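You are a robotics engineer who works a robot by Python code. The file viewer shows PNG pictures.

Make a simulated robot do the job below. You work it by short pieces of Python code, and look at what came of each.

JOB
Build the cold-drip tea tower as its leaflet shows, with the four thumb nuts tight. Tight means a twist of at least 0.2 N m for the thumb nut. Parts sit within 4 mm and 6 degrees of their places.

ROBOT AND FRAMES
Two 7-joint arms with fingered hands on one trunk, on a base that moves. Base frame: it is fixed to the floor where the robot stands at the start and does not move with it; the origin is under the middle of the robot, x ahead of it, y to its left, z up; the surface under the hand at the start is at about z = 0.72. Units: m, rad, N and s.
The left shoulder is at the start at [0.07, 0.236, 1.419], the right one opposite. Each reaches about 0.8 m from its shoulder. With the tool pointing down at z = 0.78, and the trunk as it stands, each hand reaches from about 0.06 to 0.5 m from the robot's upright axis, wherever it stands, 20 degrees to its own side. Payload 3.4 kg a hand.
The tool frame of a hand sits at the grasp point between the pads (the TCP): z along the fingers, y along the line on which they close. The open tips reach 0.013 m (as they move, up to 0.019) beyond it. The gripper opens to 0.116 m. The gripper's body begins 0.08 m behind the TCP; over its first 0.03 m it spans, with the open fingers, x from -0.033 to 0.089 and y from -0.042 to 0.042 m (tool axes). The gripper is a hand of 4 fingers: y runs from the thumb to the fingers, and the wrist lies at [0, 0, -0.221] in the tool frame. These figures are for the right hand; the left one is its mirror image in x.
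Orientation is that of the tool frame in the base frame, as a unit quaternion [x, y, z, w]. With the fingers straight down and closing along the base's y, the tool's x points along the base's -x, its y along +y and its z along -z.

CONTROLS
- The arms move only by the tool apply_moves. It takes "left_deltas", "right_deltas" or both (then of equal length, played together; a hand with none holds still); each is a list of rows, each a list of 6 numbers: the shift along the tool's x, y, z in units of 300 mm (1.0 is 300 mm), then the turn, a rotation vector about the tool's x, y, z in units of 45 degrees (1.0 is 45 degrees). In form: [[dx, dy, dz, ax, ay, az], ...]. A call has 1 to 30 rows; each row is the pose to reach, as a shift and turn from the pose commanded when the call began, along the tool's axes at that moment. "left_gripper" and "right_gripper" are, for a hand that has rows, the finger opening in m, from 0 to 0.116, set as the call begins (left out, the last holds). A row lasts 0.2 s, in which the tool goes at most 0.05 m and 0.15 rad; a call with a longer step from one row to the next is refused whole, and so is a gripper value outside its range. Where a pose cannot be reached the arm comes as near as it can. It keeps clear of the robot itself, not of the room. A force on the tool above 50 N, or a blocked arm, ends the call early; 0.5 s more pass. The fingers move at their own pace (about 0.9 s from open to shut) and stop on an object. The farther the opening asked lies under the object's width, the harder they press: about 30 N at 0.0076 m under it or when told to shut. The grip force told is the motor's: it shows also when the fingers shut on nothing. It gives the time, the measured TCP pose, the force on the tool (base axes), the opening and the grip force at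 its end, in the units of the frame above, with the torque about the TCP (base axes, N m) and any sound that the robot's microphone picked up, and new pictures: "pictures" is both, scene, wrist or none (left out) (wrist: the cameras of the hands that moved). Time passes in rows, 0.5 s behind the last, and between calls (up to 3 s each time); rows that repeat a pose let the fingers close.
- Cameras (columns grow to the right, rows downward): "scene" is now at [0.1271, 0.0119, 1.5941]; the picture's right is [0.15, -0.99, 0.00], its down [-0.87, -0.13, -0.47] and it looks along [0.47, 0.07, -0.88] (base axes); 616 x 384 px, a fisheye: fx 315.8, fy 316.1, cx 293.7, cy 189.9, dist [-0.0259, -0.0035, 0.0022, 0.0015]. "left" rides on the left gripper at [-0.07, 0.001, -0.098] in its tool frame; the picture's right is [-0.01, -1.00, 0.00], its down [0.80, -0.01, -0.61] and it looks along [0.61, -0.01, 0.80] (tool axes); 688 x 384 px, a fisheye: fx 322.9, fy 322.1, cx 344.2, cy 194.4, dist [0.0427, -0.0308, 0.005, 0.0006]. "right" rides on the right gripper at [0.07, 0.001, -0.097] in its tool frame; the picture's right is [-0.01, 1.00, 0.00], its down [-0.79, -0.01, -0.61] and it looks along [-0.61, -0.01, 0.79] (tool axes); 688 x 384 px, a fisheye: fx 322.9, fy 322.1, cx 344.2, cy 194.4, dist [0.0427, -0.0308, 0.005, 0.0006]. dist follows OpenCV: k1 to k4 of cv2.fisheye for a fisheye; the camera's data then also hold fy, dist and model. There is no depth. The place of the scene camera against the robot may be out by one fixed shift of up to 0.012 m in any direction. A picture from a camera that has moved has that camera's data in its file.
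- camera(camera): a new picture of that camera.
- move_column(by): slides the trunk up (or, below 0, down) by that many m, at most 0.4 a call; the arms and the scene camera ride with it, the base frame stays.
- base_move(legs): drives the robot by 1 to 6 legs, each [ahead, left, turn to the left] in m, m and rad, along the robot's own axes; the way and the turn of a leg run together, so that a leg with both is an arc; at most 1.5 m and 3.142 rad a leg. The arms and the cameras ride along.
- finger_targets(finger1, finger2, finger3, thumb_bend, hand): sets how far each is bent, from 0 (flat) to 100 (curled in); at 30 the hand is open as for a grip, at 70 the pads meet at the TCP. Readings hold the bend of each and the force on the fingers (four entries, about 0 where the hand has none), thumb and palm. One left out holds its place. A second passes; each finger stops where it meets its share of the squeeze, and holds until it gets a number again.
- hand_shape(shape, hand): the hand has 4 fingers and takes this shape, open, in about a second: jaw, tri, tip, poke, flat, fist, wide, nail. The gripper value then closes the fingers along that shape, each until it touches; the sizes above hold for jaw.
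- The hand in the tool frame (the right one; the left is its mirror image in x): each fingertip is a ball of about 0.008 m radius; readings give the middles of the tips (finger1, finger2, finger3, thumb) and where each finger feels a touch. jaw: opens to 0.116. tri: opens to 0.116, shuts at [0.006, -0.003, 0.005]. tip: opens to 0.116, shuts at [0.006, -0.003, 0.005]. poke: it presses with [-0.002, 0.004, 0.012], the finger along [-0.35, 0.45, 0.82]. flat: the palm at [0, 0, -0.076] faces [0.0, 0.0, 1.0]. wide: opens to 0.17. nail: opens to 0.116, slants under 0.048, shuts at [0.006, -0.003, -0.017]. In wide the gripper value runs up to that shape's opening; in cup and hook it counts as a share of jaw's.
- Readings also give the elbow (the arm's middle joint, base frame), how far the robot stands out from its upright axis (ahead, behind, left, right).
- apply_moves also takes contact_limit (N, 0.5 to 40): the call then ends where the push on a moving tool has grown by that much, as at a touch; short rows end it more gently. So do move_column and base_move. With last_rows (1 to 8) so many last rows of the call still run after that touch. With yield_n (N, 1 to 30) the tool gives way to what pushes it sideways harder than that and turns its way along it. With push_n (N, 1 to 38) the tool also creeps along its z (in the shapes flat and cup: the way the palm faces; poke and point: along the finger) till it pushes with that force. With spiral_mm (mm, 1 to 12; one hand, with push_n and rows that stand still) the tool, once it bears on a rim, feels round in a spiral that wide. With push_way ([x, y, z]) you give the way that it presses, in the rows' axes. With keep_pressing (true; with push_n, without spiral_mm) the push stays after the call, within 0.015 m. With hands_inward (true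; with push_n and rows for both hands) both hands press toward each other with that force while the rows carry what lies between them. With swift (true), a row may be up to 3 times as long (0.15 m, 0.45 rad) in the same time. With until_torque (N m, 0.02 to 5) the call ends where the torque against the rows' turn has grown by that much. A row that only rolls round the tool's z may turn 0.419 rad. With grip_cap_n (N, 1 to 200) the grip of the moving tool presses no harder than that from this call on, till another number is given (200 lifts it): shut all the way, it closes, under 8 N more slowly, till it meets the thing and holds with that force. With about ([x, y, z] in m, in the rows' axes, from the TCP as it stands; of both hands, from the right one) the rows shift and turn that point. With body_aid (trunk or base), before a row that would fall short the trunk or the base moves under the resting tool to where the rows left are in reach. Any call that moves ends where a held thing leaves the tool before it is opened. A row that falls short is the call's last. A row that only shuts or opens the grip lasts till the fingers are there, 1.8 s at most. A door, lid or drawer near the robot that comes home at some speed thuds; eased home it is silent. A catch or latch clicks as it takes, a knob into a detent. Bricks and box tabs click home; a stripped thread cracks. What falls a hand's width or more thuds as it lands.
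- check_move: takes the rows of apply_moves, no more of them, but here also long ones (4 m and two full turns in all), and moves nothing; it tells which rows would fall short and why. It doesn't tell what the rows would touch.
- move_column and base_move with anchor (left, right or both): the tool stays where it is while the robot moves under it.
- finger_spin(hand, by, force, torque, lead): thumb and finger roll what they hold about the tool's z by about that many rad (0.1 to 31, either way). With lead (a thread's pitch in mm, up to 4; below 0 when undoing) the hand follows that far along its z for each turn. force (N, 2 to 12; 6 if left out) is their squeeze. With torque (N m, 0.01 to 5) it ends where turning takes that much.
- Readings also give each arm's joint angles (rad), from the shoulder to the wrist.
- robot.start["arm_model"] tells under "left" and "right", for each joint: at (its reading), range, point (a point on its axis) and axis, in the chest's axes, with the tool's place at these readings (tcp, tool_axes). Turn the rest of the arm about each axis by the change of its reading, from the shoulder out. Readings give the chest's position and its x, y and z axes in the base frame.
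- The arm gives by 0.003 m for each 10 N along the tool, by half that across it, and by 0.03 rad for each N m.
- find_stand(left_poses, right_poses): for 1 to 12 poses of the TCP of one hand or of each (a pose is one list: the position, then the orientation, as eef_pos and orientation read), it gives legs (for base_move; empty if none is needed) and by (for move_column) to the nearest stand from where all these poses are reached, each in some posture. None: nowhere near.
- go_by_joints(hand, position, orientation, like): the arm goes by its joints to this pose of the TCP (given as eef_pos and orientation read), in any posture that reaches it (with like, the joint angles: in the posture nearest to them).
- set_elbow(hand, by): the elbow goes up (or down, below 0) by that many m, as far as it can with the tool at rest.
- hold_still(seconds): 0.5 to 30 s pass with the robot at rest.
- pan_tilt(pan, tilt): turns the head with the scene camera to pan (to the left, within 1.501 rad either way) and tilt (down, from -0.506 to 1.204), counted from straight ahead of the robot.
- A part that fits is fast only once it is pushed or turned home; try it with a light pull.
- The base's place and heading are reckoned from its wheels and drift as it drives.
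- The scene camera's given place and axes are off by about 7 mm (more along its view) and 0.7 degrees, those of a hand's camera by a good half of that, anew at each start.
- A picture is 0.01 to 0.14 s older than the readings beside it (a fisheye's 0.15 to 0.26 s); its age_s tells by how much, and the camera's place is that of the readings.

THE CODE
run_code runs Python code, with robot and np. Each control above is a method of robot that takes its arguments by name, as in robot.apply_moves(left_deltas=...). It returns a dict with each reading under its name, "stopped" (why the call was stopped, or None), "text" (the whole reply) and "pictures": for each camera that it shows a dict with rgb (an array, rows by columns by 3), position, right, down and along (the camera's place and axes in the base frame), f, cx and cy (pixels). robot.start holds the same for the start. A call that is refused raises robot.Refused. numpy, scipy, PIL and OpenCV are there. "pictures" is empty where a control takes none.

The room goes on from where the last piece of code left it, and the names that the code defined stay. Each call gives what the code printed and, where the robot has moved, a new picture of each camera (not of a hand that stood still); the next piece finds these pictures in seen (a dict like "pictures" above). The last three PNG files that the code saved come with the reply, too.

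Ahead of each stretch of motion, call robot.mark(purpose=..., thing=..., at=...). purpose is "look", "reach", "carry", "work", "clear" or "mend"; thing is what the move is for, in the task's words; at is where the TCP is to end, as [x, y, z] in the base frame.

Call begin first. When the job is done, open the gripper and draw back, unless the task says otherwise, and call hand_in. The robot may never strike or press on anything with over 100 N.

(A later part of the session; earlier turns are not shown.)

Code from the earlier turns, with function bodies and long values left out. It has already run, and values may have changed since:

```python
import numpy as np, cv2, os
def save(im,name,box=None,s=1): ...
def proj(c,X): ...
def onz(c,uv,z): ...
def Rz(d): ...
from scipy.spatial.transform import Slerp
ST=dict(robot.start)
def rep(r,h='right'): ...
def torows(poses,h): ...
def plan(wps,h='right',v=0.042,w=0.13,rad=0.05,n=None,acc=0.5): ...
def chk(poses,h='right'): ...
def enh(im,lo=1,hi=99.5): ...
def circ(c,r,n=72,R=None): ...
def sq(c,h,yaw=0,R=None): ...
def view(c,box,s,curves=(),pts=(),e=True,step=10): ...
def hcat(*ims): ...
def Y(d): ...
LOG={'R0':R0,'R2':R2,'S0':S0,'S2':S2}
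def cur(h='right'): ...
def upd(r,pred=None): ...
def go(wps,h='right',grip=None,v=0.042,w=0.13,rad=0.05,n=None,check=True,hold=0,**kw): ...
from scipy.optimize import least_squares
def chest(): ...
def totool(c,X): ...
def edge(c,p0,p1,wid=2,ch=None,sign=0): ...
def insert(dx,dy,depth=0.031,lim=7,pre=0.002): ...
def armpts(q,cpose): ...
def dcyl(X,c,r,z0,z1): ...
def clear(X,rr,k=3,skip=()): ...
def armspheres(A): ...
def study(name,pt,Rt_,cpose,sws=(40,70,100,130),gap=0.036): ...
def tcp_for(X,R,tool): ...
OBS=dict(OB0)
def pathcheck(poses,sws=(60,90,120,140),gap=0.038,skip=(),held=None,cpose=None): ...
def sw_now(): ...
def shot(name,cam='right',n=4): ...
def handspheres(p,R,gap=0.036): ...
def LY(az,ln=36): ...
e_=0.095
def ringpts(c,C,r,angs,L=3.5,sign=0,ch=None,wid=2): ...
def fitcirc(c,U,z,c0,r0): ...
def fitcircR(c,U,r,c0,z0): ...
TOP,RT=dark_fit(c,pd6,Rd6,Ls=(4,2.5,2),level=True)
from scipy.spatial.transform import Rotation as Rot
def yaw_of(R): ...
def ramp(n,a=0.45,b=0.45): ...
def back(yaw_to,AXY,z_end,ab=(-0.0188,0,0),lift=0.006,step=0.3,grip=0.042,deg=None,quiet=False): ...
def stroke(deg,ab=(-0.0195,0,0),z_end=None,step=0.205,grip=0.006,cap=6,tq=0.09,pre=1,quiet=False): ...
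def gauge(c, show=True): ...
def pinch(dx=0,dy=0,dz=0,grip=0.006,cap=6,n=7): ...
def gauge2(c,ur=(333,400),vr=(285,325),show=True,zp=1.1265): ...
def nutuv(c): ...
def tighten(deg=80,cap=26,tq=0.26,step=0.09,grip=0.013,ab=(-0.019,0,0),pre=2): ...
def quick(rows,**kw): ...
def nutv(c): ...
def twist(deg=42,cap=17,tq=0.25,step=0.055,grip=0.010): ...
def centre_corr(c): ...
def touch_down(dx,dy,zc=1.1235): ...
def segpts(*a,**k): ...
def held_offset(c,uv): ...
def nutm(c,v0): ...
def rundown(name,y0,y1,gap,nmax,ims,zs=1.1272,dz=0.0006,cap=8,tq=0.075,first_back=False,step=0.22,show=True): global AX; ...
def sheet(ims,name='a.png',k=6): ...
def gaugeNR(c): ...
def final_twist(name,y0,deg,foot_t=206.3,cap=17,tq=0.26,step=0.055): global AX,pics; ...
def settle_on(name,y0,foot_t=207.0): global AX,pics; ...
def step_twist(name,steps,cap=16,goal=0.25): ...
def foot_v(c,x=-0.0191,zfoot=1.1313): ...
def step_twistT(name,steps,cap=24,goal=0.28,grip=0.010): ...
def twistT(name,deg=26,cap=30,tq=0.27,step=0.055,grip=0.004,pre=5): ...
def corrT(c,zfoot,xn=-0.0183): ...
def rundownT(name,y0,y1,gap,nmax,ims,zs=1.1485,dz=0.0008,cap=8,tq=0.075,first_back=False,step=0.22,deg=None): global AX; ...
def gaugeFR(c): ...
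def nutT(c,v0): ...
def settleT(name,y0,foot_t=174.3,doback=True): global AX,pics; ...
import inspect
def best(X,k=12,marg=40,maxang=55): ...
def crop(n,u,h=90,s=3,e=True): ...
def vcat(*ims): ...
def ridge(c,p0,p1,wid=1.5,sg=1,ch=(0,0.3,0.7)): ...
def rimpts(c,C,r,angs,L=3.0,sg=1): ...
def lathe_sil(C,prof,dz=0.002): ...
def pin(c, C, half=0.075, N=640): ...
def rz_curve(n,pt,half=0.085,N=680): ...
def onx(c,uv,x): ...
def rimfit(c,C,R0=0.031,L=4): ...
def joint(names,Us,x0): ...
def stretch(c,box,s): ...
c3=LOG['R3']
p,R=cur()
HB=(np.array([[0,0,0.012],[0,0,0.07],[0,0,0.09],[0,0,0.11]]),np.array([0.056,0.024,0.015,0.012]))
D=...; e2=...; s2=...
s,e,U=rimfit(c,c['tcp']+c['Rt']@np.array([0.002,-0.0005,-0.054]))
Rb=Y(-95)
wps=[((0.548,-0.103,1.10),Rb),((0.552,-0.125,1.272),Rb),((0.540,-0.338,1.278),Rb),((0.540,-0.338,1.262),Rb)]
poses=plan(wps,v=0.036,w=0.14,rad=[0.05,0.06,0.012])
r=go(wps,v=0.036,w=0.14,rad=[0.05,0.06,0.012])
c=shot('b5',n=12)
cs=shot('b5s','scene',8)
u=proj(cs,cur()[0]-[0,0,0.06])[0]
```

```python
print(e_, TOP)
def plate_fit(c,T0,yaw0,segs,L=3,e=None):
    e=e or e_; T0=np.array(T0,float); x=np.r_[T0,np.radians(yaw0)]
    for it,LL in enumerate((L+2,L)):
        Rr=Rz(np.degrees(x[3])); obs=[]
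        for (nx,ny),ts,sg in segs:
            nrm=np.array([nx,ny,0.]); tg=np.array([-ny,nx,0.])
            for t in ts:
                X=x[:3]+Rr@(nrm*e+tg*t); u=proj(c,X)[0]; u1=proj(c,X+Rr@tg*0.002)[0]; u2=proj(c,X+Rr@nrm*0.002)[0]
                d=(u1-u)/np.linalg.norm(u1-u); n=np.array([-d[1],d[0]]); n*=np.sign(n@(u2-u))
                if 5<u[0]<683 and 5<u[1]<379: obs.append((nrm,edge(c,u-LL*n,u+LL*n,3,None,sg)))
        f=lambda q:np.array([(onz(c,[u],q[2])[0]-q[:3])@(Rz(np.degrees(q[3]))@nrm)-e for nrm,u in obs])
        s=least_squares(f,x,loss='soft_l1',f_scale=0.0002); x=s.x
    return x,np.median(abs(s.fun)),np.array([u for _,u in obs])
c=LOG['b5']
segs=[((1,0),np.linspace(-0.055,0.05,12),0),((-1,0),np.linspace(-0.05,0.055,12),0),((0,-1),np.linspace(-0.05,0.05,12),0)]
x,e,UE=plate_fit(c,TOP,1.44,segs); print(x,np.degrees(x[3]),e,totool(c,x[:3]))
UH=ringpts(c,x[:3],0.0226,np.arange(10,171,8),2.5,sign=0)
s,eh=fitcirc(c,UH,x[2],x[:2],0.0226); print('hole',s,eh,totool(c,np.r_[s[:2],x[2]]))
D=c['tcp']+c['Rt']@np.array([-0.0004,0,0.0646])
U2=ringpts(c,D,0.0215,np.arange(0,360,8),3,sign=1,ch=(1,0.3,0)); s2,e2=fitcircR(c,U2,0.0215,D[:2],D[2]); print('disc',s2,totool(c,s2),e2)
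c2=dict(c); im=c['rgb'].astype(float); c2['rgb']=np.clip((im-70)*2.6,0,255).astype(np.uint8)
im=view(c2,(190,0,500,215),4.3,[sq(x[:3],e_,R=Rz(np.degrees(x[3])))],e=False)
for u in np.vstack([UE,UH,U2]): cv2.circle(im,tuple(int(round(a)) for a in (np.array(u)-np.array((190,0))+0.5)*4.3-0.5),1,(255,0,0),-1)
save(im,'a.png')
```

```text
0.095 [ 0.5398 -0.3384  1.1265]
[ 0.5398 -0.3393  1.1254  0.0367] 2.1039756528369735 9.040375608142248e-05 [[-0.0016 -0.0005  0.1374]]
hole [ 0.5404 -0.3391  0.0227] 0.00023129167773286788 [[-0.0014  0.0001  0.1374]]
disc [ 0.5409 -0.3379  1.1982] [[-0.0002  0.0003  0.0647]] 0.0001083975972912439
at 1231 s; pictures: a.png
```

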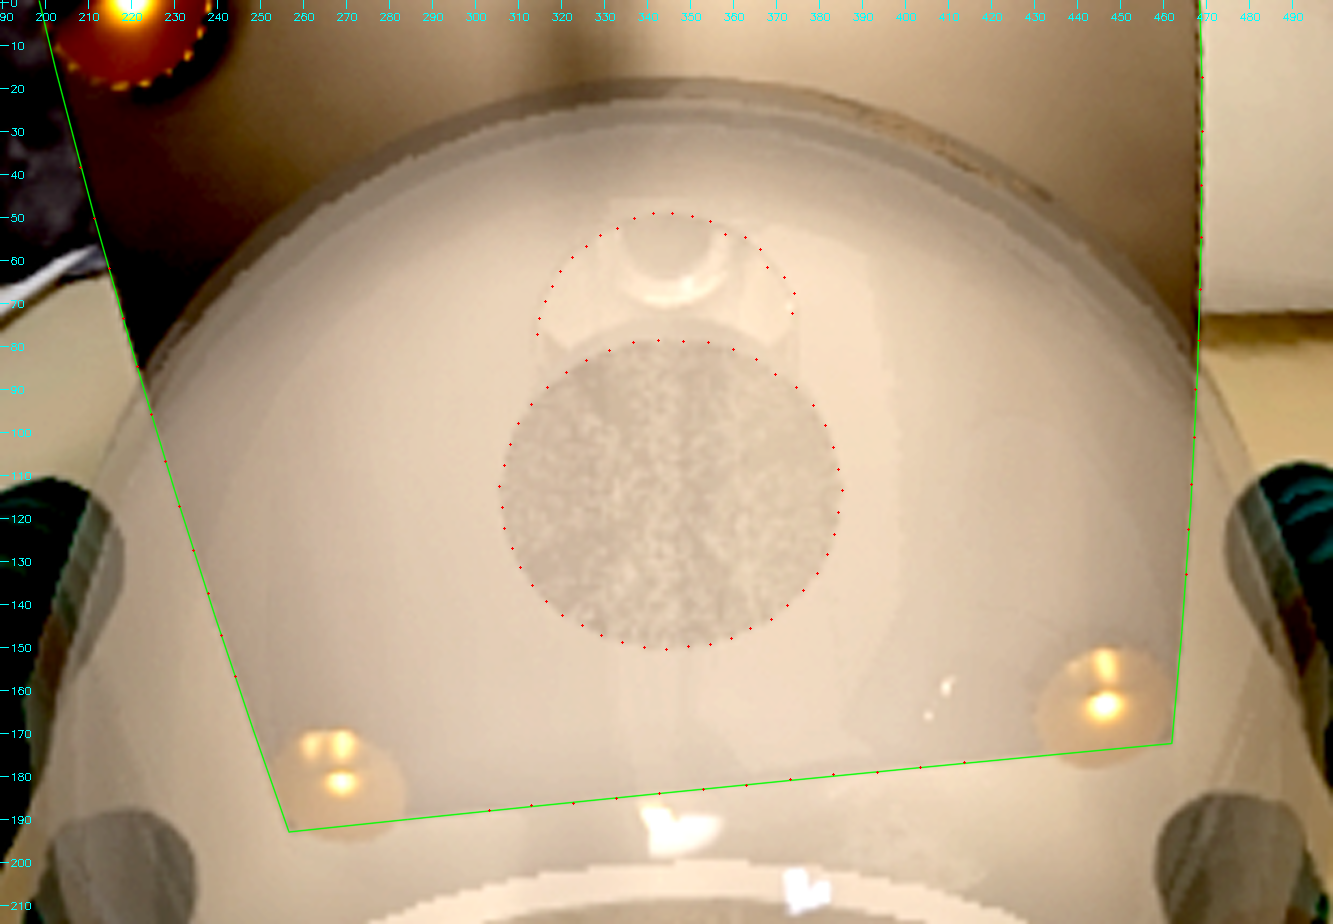

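```python
p,R=cur(); d=R@np.array([-0.0013,-0.0005,0]); d[2]=0
r=go([(p+d+[0,0,-0.02],R),(np.r_[(p+d)[:2],1.2085],R)],v=0.015,rad=0.005)
c=shot('b6',n=12)
x,e,UE=plate_fit(c,x[:3],np.degrees(x[3]),[((1,0),np.linspace(-0.06,0.03,12),0),((-1,0),np.linspace(-0.03,0.06,12),0),((0,-1),np.linspace(-0.05,0.05,12),0)]); print(x,np.degrees(x[3]),e,totool(c,x[:3]))
D=c['tcp']+c['Rt']@np.array([-0.0004,0,0.0646])
U2=ringpts(c,D,0.0215,np.arange(0,360,8),3,sign=1,ch=(1,0.3,0)); s2,e2=fitcircR(c,U2,0.0215,D[:2],D[2]); print('disc',s2,totool(c,s2),e2)
c2=dict(c); im=c['rgb'].astype(float); c2['rgb']=np.clip((im-60)*2.4,0,255).astype(np.uint8)
im=view(c2,(150,0,540,260),3.5,[sq(x[:3],e_,R=Rz(np.degrees(x[3])))],e=False)
for u in np.vstack([UE,U2]): cv2.circle(im,tuple(int(round(a)) for a in (np.array(u)-np.array((150,0))+0.5)*3.5-0.5),1,(255,0,0),-1)
save(im,'a.png'); save(stretch(c,(285,50,405,165),7),'b.png')
```

```text
stopped None | p [ 0.5404 -0.339   1.2082] rv [ -0.2   0.2 -94.8] F [0.3, 0.2, -2.7] T [-0.03, 0.0, 0.01] gap 0.1059 grip 11.5 elbow [0.2414, -0.314, 1.4809] t 1232.5
[ 0.5398 -0.339   1.1248  0.0242] 1.387929370225319 0.0001827630860739629 [[-0.0001 -0.0004  0.0834]]
disc [ 0.5398 -0.3396  1.1434] [[-0.0007 -0.0004  0.0649]] 0.00016896006408879602
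at 1232 s; pictures: scene, right, a.png, b.png
```

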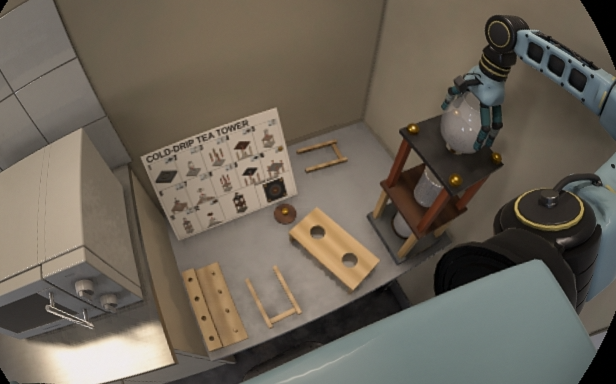

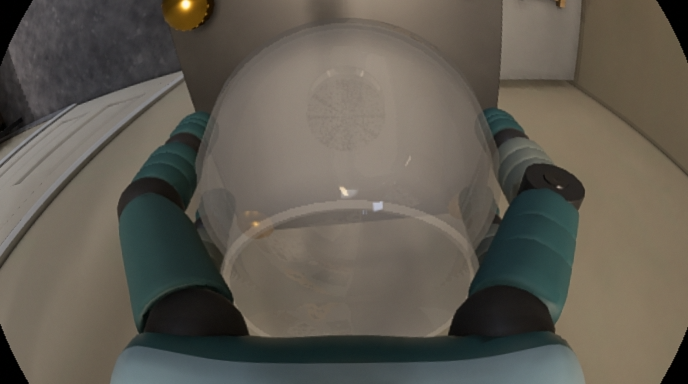

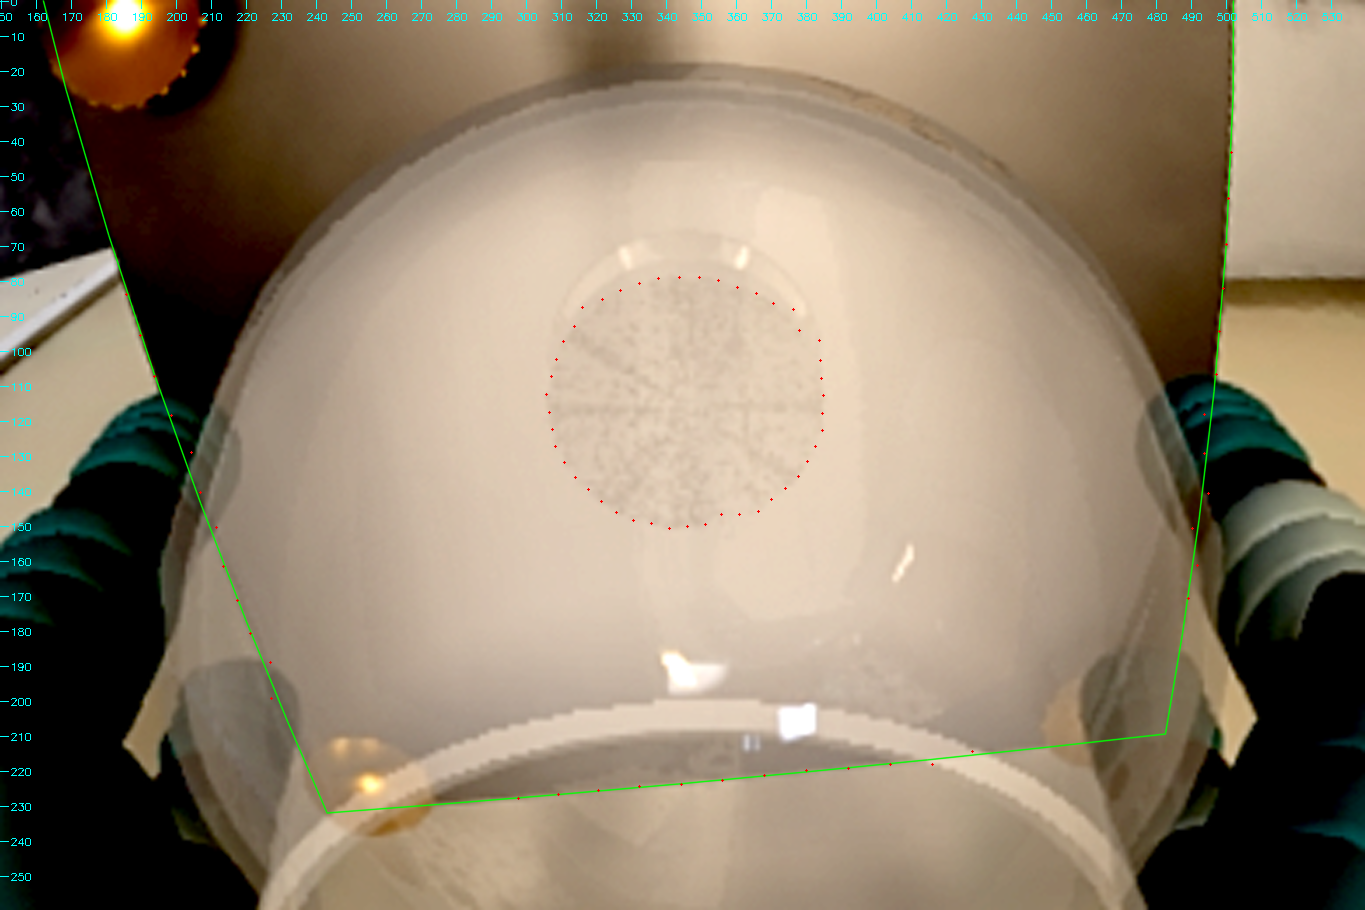

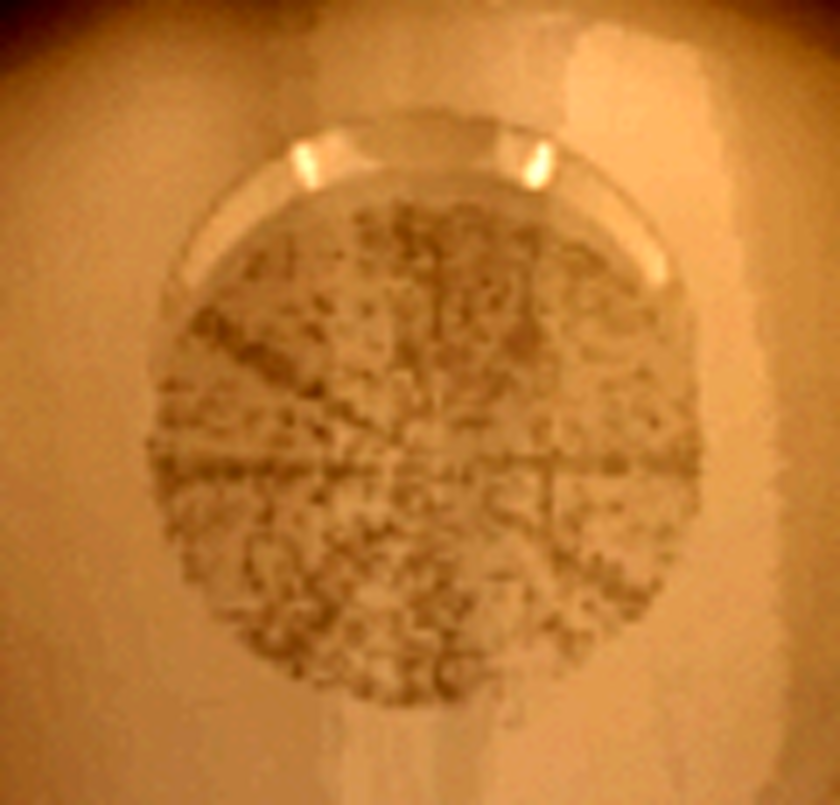

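```python
p,R=cur(); d=R@np.array([0.0004,-0.0002,0])
r=insert(d[0],d[1],depth=0.024,lim=5); print(ST['right_finger forces'],r.get('right_touch'),r.get('sound'))
c=shot('b7',n=12)
x7,e,UE=plate_fit(c,x[:3],np.degrees(x[3]),[((1,0),np.linspace(0.0,0.04,10),0),((-1,0),np.linspace(-0.04,0.0,10),0),((0,-1),np.linspace(-0.04,0.04,12),0)]); print(x7,np.degrees(x7[3]),e,totool(c,x7[:3]))
c2=dict(c); im=c['rgb'].astype(float); c2['rgb']=np.clip((im-60)*2.4,0,255).astype(np.uint8)
im=view(c2,(150,0,540,260),3.5,[sq(x7[:3],e_,R=Rz(np.degrees(x7[3])))],e=False)
save(im,'a.png'); save(stretch(c,(270,40,420,180),6),'b.png')
```

```text
stopped stopped in row 11 (right hand): the force on the tool changed by as much as was asked; the commanded pose now lies on the row's line, as far along as the tool got | p [ 0.5403 -0.3377  1.1909] rv [ -0.1   0.1 -94.8] F [-0.1, 0.3, -1.8] T [0.05, -0.05, 0.0] gap 0.1059 grip 12.1 elbow [0.2414, -0.3161, 1.4813] t 1235.1
[11.1, 10.2, 10.8, 0.0, 10.7, 0.1] [[0.0182, 0.0532, 0.0073], [-0.0164, 0.053, 0.0059], [-0.0173, -0.0528, 0.0079], [0.0167, -0.053, 0.0066]] None
[ 0.5399 -0.3387  1.1259  0.031 ] 1.777772424380919 0.00011877754029059051 [[-0.001 -0.     0.065]]
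at 1235 s; pictures: scene, right, a.png, b.png
```

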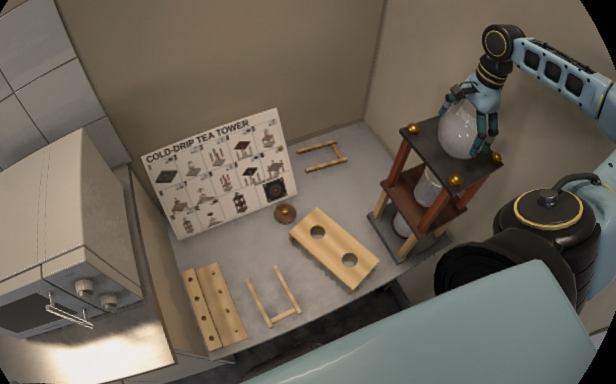

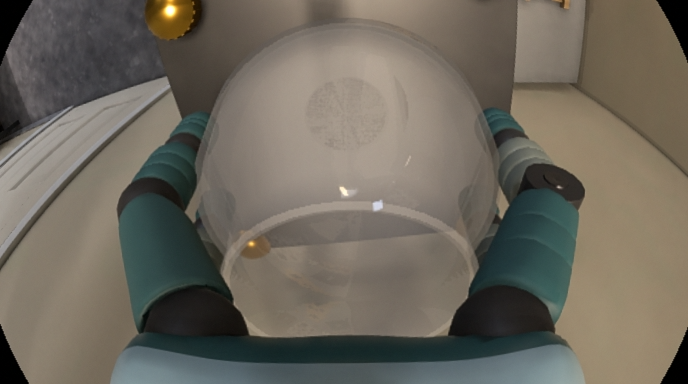

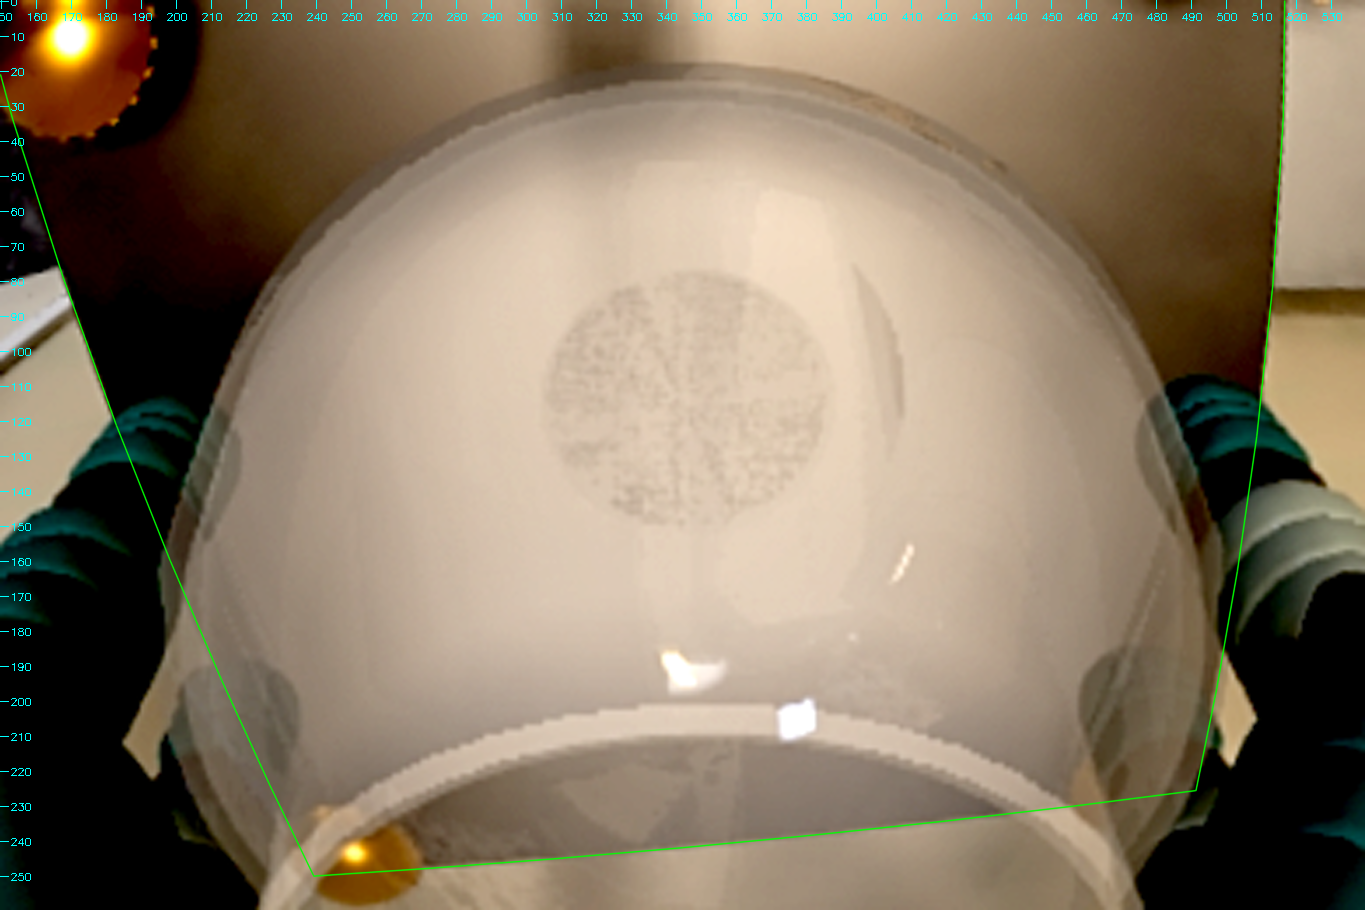

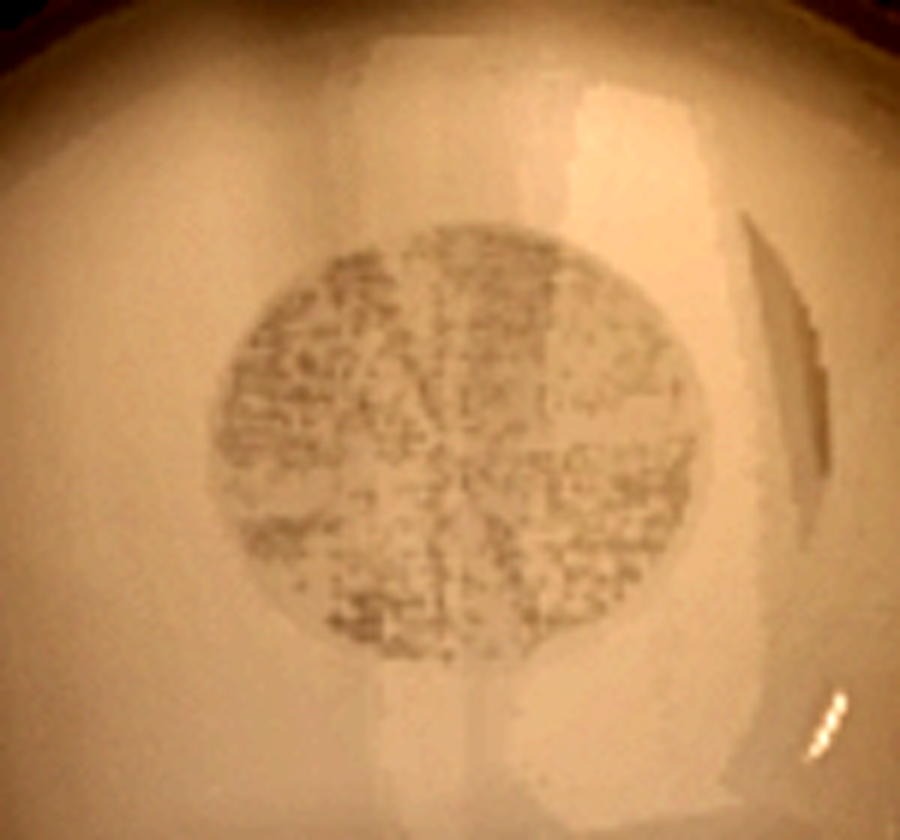

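```python
L0=np.array([0.746,0.005,0.735])
bl=best(L0,40,marg=30,maxang=65); print(bl)
names=[n for d,n,u in bl if (n[0]!='R' or int(n[1:4].strip('b'))>=126)][:8]
print(names)
ims=[crop(n,proj(LOG[n],L0)[0],62,2.7) for n in names]
save(vcat(hcat(*ims[:4]),hcat(*ims[4:8])),'a.png')
ims=[]
for n in ['R129','R130','R131','R132','R133','R134','R135','R128']:
    ims.append(cv2.resize(LOG[n]['rgb'],None,fx=0.5,fy=0.5,interpolation=cv2.INTER_AREA)); print(n,LOG[n]['tcp'].round(3))
save(vcat(hcat(*ims[:4]),hcat(*ims[4:8])),'b.png')
```

```text
[(0.144, 'R47', [345.0, 211.0]), (0.154, 'R46', [333.0, 211.0]), (0.18, 'n4c', [465.0, 291.0]), (0.183, 'n4b', [466.0, 282.0]), (0.184, 'R31', [465.0, 291.0]), (0.206, 'n3b', [432.0, 310.0]), (0.215, 'n4a', [439.0, 219.0]), (0.231, 'R4', [166.0, 73.0]), (0.247, 'n3a', [414.0, 237.0]), (0.256, 'n2a', [413.0, 297.0]), (0.266, 'n4e', [427.0, 167.0]), (0.281, 'n3e', [406.0, 200.0]), (0.286, 'R120', [551.0, 322.0]), (0.286, 'R42', [104.0, 115.0]), (0.287, 'R129', [407.0, 319.0]), (0.29, 'R122', [557.0, 322.0]), (0.291, 'R119', [545.0, 313.0]), (0.291, 'R121', [558.0, 320.0]), (0.295, 'R123', [551.0, 309.0]), (0.297, 'R64', [408.0, 215.0]), (0.297, 'R65', [408.0, 215.0]), (0.313, 'R116', [517.0, 284.0]), (0.32, 'R3', [219.0, 41.0]), (0.322, 'R124', [527.0, 256.0]), (0.336, 'R66', [400.0, 181.0]), (0.347, 'R132', [393.0, 232.0]), (0.351, 'R63', [401.0, 176.0]), (0.354, 'R115', [493.0, 232.0]), (0.359, 'R48', [469.0, 321.0]), (0.417, 'R2', [329.0, 95.0]), (0.442, 'R22', [549.0, 204.0]), (0.446, 'R111', [135.0, 168.0]), (0.449, 'R21', [549.0, 205.0]), (0.453, 'R110', [138.0, 163.0]), (0.462, 'R23', [74.0, 187.0]), (0.468, 'R56', [427.0, 201.0]), (0.472, 'R106', [150.0, 208.0]), (0.488, 'R20', [95.0, 226.0]), (0.492, 'R6', [600.0, 257.0]), (0.498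, 'R104', [112.0, 123.0])]
['n4c', 'n4b', 'n3b', 'n4a', 'n3a', 'n2a', 'n4e', 'n3e']
R129 [0.694 0.179 0.78 ]
R130 [0.695 0.176 0.722]
R131 [0.695 0.175 0.713]
R132 [0.696 0.175 0.883]
R133 [ 0.606 -0.281  1.157]
R134 [ 0.607 -0.281  1.129]
R135 [ 0.635 -0.26   1.128]
R128 [ 0.61  -0.321  1.182]
at 1235 s; pictures: a.png, b.png
```

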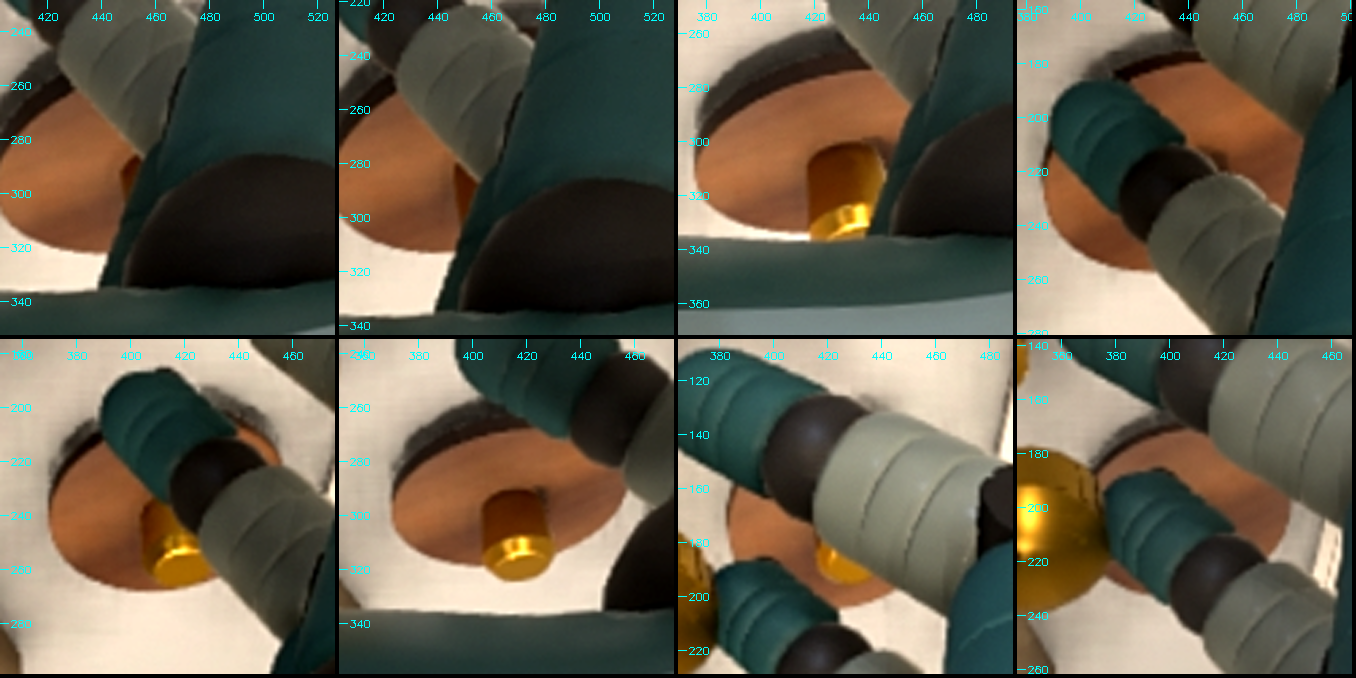

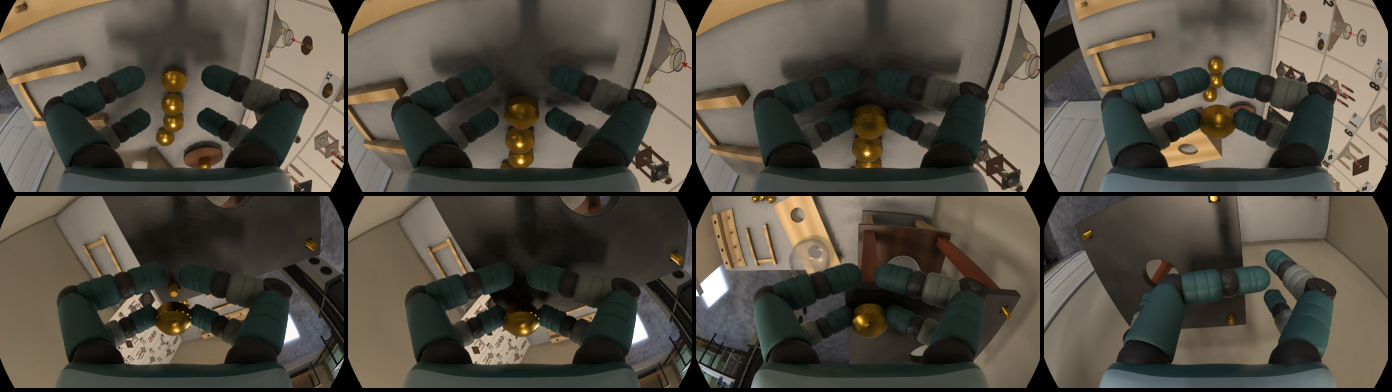

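```python
ims=[]
for n in ['R43','R44','R45','R46','R47','R48']:
    ims.append(LOG[n]['rgb'][40:340,170:520]); print(n,LOG[n]['tcp'].round(4),round(yaw_of(LOG[n]['Rt'])),LOG[n]['Rt'][:,2].round(2))
ims=[cv2.resize(i,None,fx=1.3,fy=1.3,interpolation=cv2.INTER_CUBIC) for i in ims]
save(vcat(hcat(*ims[:3]),hcat(*ims[3:])),'b.png')
c=LOG['n2a']
U=ringpts(c,(0.746,0.005,0.7335),0.035,np.arange(0,360,10),6,sign=-1,ch=(1,0,-1.2))
s,e=fitcirc(c,U,0.7335,(0.746,0.005),0.035); print(s,e)
im,P,_=pin(c,np.r_[s[:2],0.735],0.05,600); im=enh(im).copy()
for r_,z in [(s[2],0.7335),(s[2],0.7255),(0.028,0.7195),(0.0095,0.7335),(0.0105,0.753)]: cv2.polylines(im,[(P(circ((s[0],s[1],z),r_))*16).astype(np.int32)],False,(0,255,0),1,cv2.LINE_AA,4)
im0,_,_=pin(c,np.r_[s[:2],0.735],0.05,600)
save(hcat(im,enh(im0)),'a.png')
```

```text
R43 [ 0.9367 -0.3942  0.8044] -212 [ 0.5  -0.31 -0.81]
R44 [ 0.9421 -0.3968  0.7582] -212 [ 0.5  -0.31 -0.81]
R45 [ 0.9421 -0.3971  0.7885] -212 [ 0.5  -0.31 -0.81]
R46 [0.7515 0.0176 0.7699] -88 [-0.02  0.59 -0.81]
R47 [0.7455 0.017  0.7589] -88 [-0.02  0.59 -0.81]
R48 [ 0.8517 -0.2303  0.8003] 84 [ 0.  0. -1.]
[0.7467 0.0031 0.0343] 0.0005674324785758175
at 1235 s; pictures: b.png, a.png
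```

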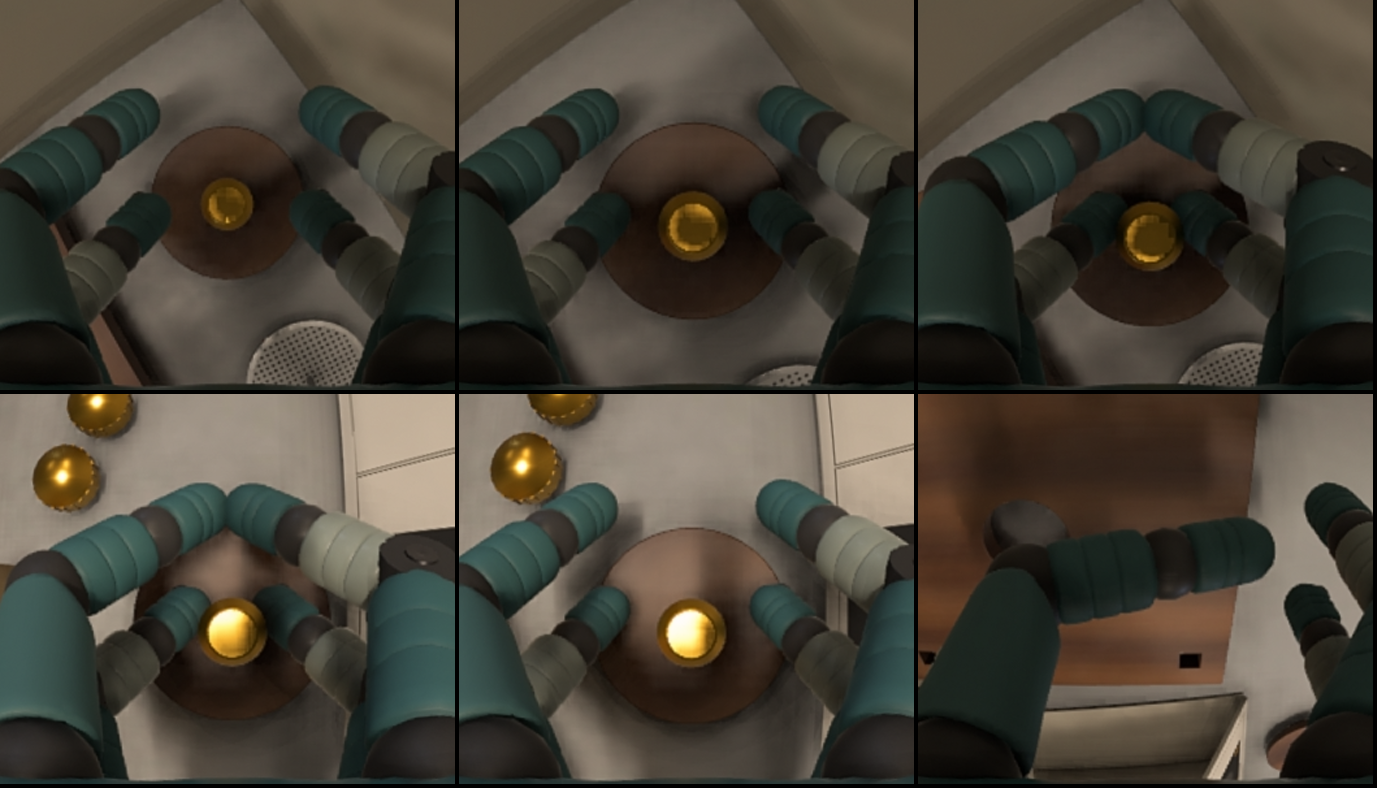

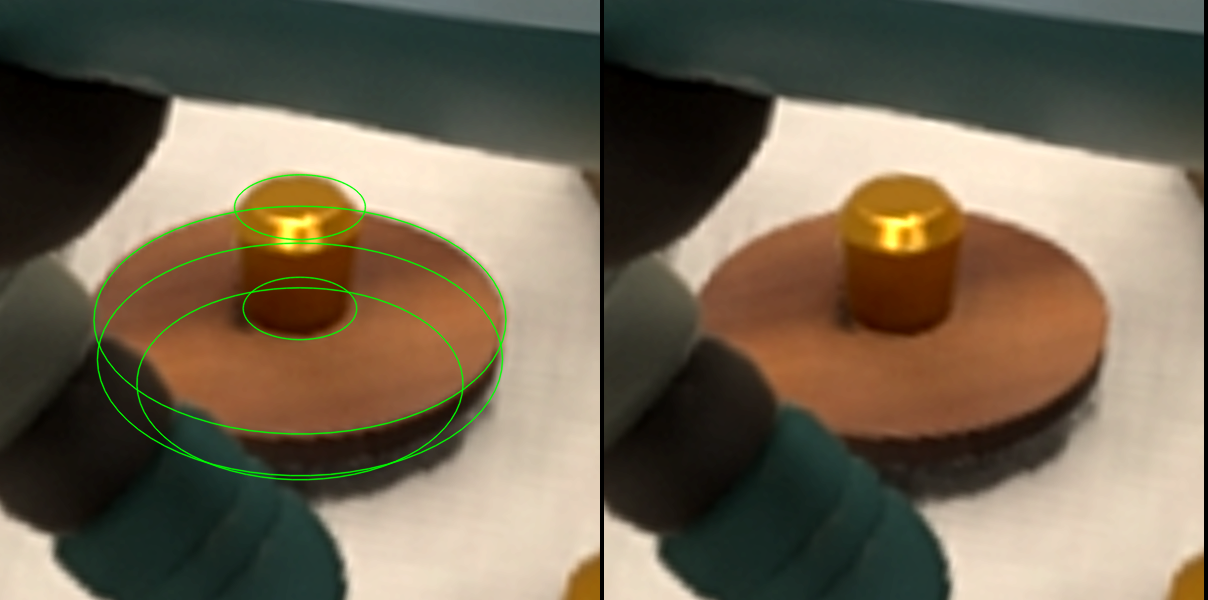

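```python
OBS['bulb']=lambda X:np.minimum(dcyl(X,(0.540,-0.3387),0.056,1.126,1.215),dcyl(X,(0.540,-0.3387),0.040,1.2,1.247))
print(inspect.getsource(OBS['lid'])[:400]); 
PB=np.array([-0.019,0,0.005]); LK=np.array([0.746,0.004,0.7435])
cp,cR=chest(); low=(cp-[0,0,0.09],cR)
for az in (170,186,200):
    Rl=LY(az)
    study('pick%d'%az,tcp_for(LK,Rl,PB),Rl,low,sws=(50,80,110),gap=0.04)
    study('place%d'%az,tcp_for((0.54,-0.3387,1.262),Rl,PB),Rl,low,sws=(50,80,110),gap=0.04)
```

```text
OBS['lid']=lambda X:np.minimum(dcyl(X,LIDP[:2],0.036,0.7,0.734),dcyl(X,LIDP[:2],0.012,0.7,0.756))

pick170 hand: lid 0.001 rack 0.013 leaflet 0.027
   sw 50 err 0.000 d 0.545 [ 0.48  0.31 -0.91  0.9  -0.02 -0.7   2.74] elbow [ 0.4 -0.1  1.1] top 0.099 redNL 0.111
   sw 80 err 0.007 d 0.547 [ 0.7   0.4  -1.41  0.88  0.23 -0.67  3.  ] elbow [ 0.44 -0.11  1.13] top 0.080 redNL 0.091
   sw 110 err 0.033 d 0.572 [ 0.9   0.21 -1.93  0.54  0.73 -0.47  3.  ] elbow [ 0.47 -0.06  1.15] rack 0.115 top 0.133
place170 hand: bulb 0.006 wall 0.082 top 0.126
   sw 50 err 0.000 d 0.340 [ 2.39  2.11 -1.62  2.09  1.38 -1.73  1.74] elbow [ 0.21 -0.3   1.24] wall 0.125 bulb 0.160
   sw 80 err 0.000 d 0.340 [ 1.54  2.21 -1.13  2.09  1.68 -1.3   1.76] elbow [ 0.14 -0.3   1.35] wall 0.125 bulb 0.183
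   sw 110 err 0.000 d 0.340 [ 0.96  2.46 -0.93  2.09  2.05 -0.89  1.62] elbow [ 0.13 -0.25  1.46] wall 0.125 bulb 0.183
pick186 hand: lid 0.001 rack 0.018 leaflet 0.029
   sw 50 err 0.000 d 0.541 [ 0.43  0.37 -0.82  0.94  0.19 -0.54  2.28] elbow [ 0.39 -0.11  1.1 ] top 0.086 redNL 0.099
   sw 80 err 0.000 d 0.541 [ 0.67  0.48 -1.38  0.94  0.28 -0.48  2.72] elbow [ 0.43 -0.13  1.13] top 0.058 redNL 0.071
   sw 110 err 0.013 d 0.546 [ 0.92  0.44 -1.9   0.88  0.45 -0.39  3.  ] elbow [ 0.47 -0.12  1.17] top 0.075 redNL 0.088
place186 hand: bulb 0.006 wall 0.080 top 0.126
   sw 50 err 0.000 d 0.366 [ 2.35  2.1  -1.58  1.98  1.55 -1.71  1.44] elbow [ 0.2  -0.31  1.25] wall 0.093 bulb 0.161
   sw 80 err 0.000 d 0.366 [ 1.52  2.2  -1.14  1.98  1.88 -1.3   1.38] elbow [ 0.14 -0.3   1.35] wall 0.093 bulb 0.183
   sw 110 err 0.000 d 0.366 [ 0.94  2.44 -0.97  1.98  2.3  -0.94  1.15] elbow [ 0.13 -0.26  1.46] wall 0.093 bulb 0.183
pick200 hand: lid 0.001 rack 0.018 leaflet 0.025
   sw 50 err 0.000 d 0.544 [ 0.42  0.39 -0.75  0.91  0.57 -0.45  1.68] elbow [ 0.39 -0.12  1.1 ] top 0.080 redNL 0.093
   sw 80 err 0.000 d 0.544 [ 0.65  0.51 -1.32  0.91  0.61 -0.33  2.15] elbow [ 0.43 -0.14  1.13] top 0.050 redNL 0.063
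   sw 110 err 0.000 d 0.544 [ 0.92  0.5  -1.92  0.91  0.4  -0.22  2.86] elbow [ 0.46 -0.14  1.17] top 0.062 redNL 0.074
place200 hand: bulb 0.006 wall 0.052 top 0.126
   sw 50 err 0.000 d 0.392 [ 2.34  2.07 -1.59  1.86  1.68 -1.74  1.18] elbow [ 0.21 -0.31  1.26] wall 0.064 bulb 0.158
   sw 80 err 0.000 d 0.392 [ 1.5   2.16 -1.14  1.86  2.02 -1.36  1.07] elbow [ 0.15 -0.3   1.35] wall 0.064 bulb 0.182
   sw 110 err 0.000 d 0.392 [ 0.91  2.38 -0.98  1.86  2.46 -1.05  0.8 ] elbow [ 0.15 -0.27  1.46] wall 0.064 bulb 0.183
at 1235 s; pictures: none, as the robot has not moved
```

```python
p,R=cur(); AZ=205; Rl=LY(AZ)
H1=tcp_for((0.746,0.004,0.88),Rl,PB); print(H1)
Rm=Slerp([0,1],Rot.from_matrix(np.array([R,Rl])))
wps=[(p+[0,0,0.105],R),((0.63,-0.16,1.27),Rm(0.4).as_matrix()),((0.735,-0.02,1.04),Rm(0.85).as_matrix()),(H1,Rl)]
poses=plan(wps,v=0.043,w=0.14,rad=[0.022,0.07,0.07])
pathcheck(poses[4:],sws=(50,75,100,120),gap=0.116)
for q in poses: print(q[0].round(3),clear(*handspheres(q[0],q[1],0.116),2))
print(chk(poses))
```

```text
[0.7573 0.0093 0.8952]
hand: bulb 0.040 leaflet 0.078 top 0.113 rack 0.116
 arm 50 top 0.060 redNL 0.071 bulb 0.078
 arm 75 bulb 0.065 top 0.067 redNL 0.069
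 arm 100 bulb 0.071 top 0.087 redNL 0.096
 arm 120 bulb 0.094 top 0.105 redFL 0.121
 d 0.363..0.514 15 rows every row is in reach
[ 0.54  -0.338  1.208] bulb 0.003 top 0.067
[ 0.54  -0.338  1.242] bulb 0.016 wall 0.082
[ 0.541 -0.336  1.285] bulb 0.034 wall 0.084
[ 0.558 -0.302  1.291] bulb 0.031 wall 0.114
[ 0.578 -0.264  1.285] bulb 0.040 redNL 0.134
[ 0.597 -0.226  1.28 ] bulb 0.072 redFL 0.132
[ 0.616 -0.189  1.27 ] bulb 0.104 redFL 0.131
[ 0.635 -0.157  1.251] bulb 0.114 top 0.126
[ 0.652 -0.131  1.221] top 0.116 bulb 0.121
[ 0.668 -0.11   1.188] top 0.113 bulb 0.126
[ 0.683 -0.089  1.154] top 0.117 redFL 0.128
[ 0.699 -0.069  1.12 ] top 0.120 redFL 0.131
[ 0.714 -0.048  1.086] top 0.129 redFL 0.142
[ 0.727 -0.03   1.049] top 0.140 redFL 0.147
[ 0.738 -0.016  1.01 ] top 0.131 redFL 0.143
[ 0.746 -0.006  0.97 ] leaflet 0.122 top 0.129
[0.752 0.002 0.932] leaflet 0.100 top 0.135
[0.755 0.007 0.908] leaflet 0.085 rack 0.124
[0.757 0.009 0.895] leaflet 0.078 rack 0.116
every row is in reach
at 1235 s; pictures: scene
```

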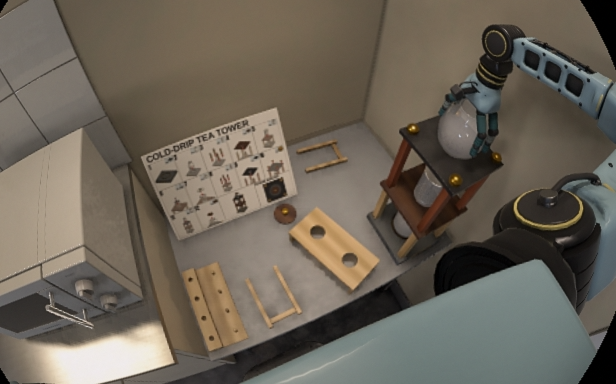

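```python
robot.mark(purpose="clear",thing="glass bulb",at=[0.540,-0.338,1.29])
p,R=cur()
poses=[(p,R),(p+[0,0,0.002],R)]+[(p+[0,0,z],R) for z in (0.012,0.032,0.06,0.085,0.098)]
r=upd(robot.apply_moves(right_deltas=torows(poses,'right'),right_gripper=0.116),poses[-1]); rep(r); print(ST['right_finger forces'],r.get('sound'))
c=shot('b8',n=12)
x8,e,UE=plate_fit(c,x[:3],np.degrees(x[3]),[((1,0),np.linspace(-0.055,0.05,12),0),((-1,0),np.linspace(-0.05,0.055,12),0),((0,-1),np.linspace(-0.05,0.05,12),0)]); print('plate',x8,np.degrees(x8[3]),e)
s,e,U=rimfit(c,np.r_[x8[:2],x8[2]+0.118]); print('rim',s,e)
save(view(c,(200,0,500,230),4.4,[sq(x8[:3],e_,R=Rz(np.degrees(x8[3]))),circ(np.r_[x8[:2],x8[2]+0.118],0.031),circ(x8[:3],0.0215)]),'a.png')
```

```text
stopped None | p [ 0.5409 -0.3377  1.288 ] rv [ -0.2   0.1 -94.8] F [0.7, -0.9, 0.3] T [0.0, 0.02, -0.01] gap 0.1156 grip 0.0 elbow [0.2387, -0.3118, 1.4834] t 1237.7
[0.0, 0.0, 0.0, 0.1, 0.0, 0.0] None
plate [ 0.5394 -0.3383  1.1284  0.0278] 1.5913652093716693 0.00017098712277188732
rim [ 0.5395 -0.3356  1.2488] 0.00015969678981631388
at 1238 s; pictures: scene, right, a.png
```

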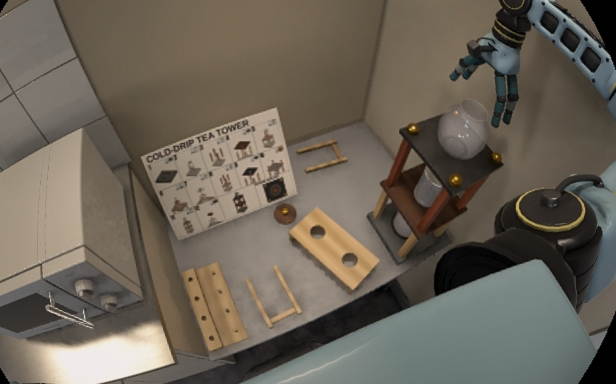

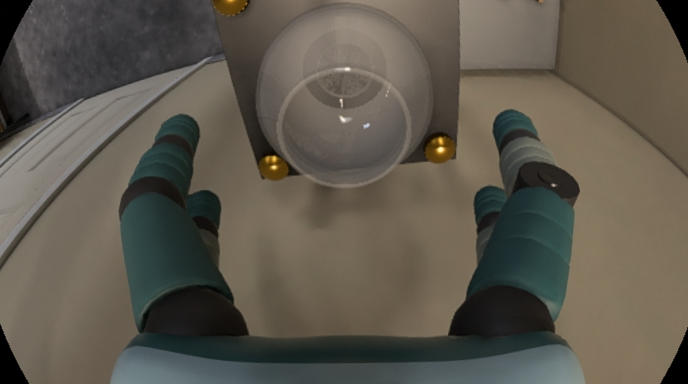

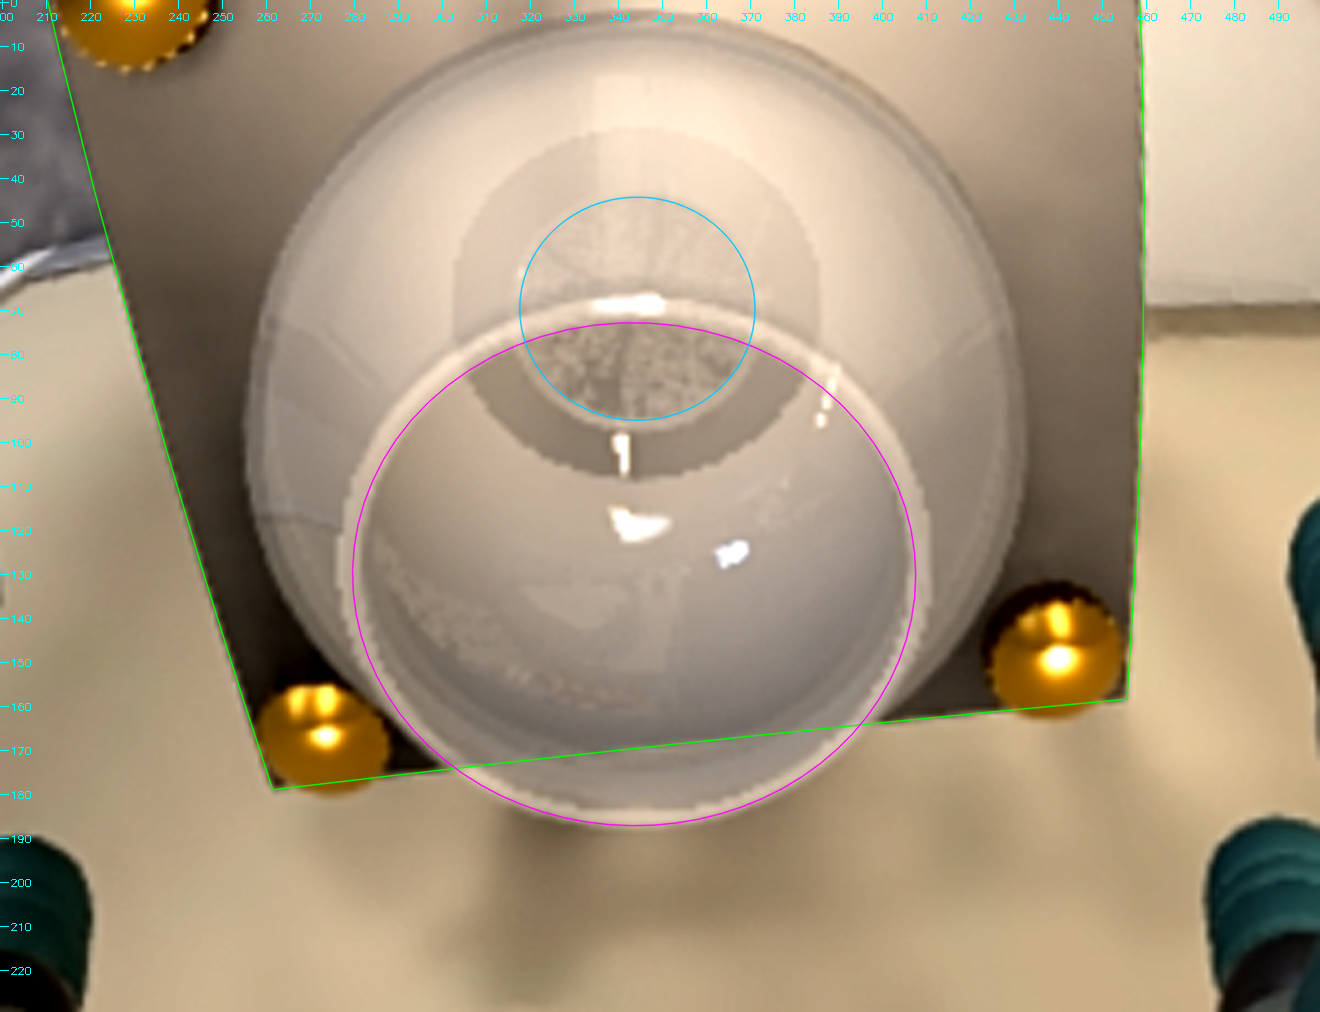

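```python
robot.mark(purpose="reach",thing="wooden lid",at=[0.757,0.009,0.759])
wps=[((0.63,-0.16,1.272),Rm(0.4).as_matrix()),((0.735,-0.02,1.04),Rm(0.85).as_matrix()),(H1,Rl)]
r=go(wps,grip=0.044,v=0.043,w=0.14,rad=[0.07,0.07]); sw_now()
cp,cR=chest(); A=armpts(ST['right_joint angles'],(cp-[0,0,0.09],cR)); print('after column: arm',clear(*armspheres(A)),'hand',clear(*handspheres(cur()[0]-[0,0,0.09],cur()[1],0.044)))
c=shot('w0',n=6)
```

```text
stopped None | p [0.7564 0.0087 0.8913] rv [  48.    10.5 -148.2] F [0.2, 0.2, 0.0] T [0.0, -0.01, 0.0] gap 0.0436 grip 0.0 elbow [0.4061, -0.1732, 1.2193] t 1241.6
swivel 68 d 0.512 arm top 0.064 redNL 0.073 bulb 0.103 [0.504, 0.62, -1.009, 1.178, 0.686, -0.504, 1.827]
after column: arm top 0.029 redNL 0.044 bulb 0.103 hand lid 0.026 leaflet 0.045 rack 0.050
at 1242 s; pictures: scene, right
```

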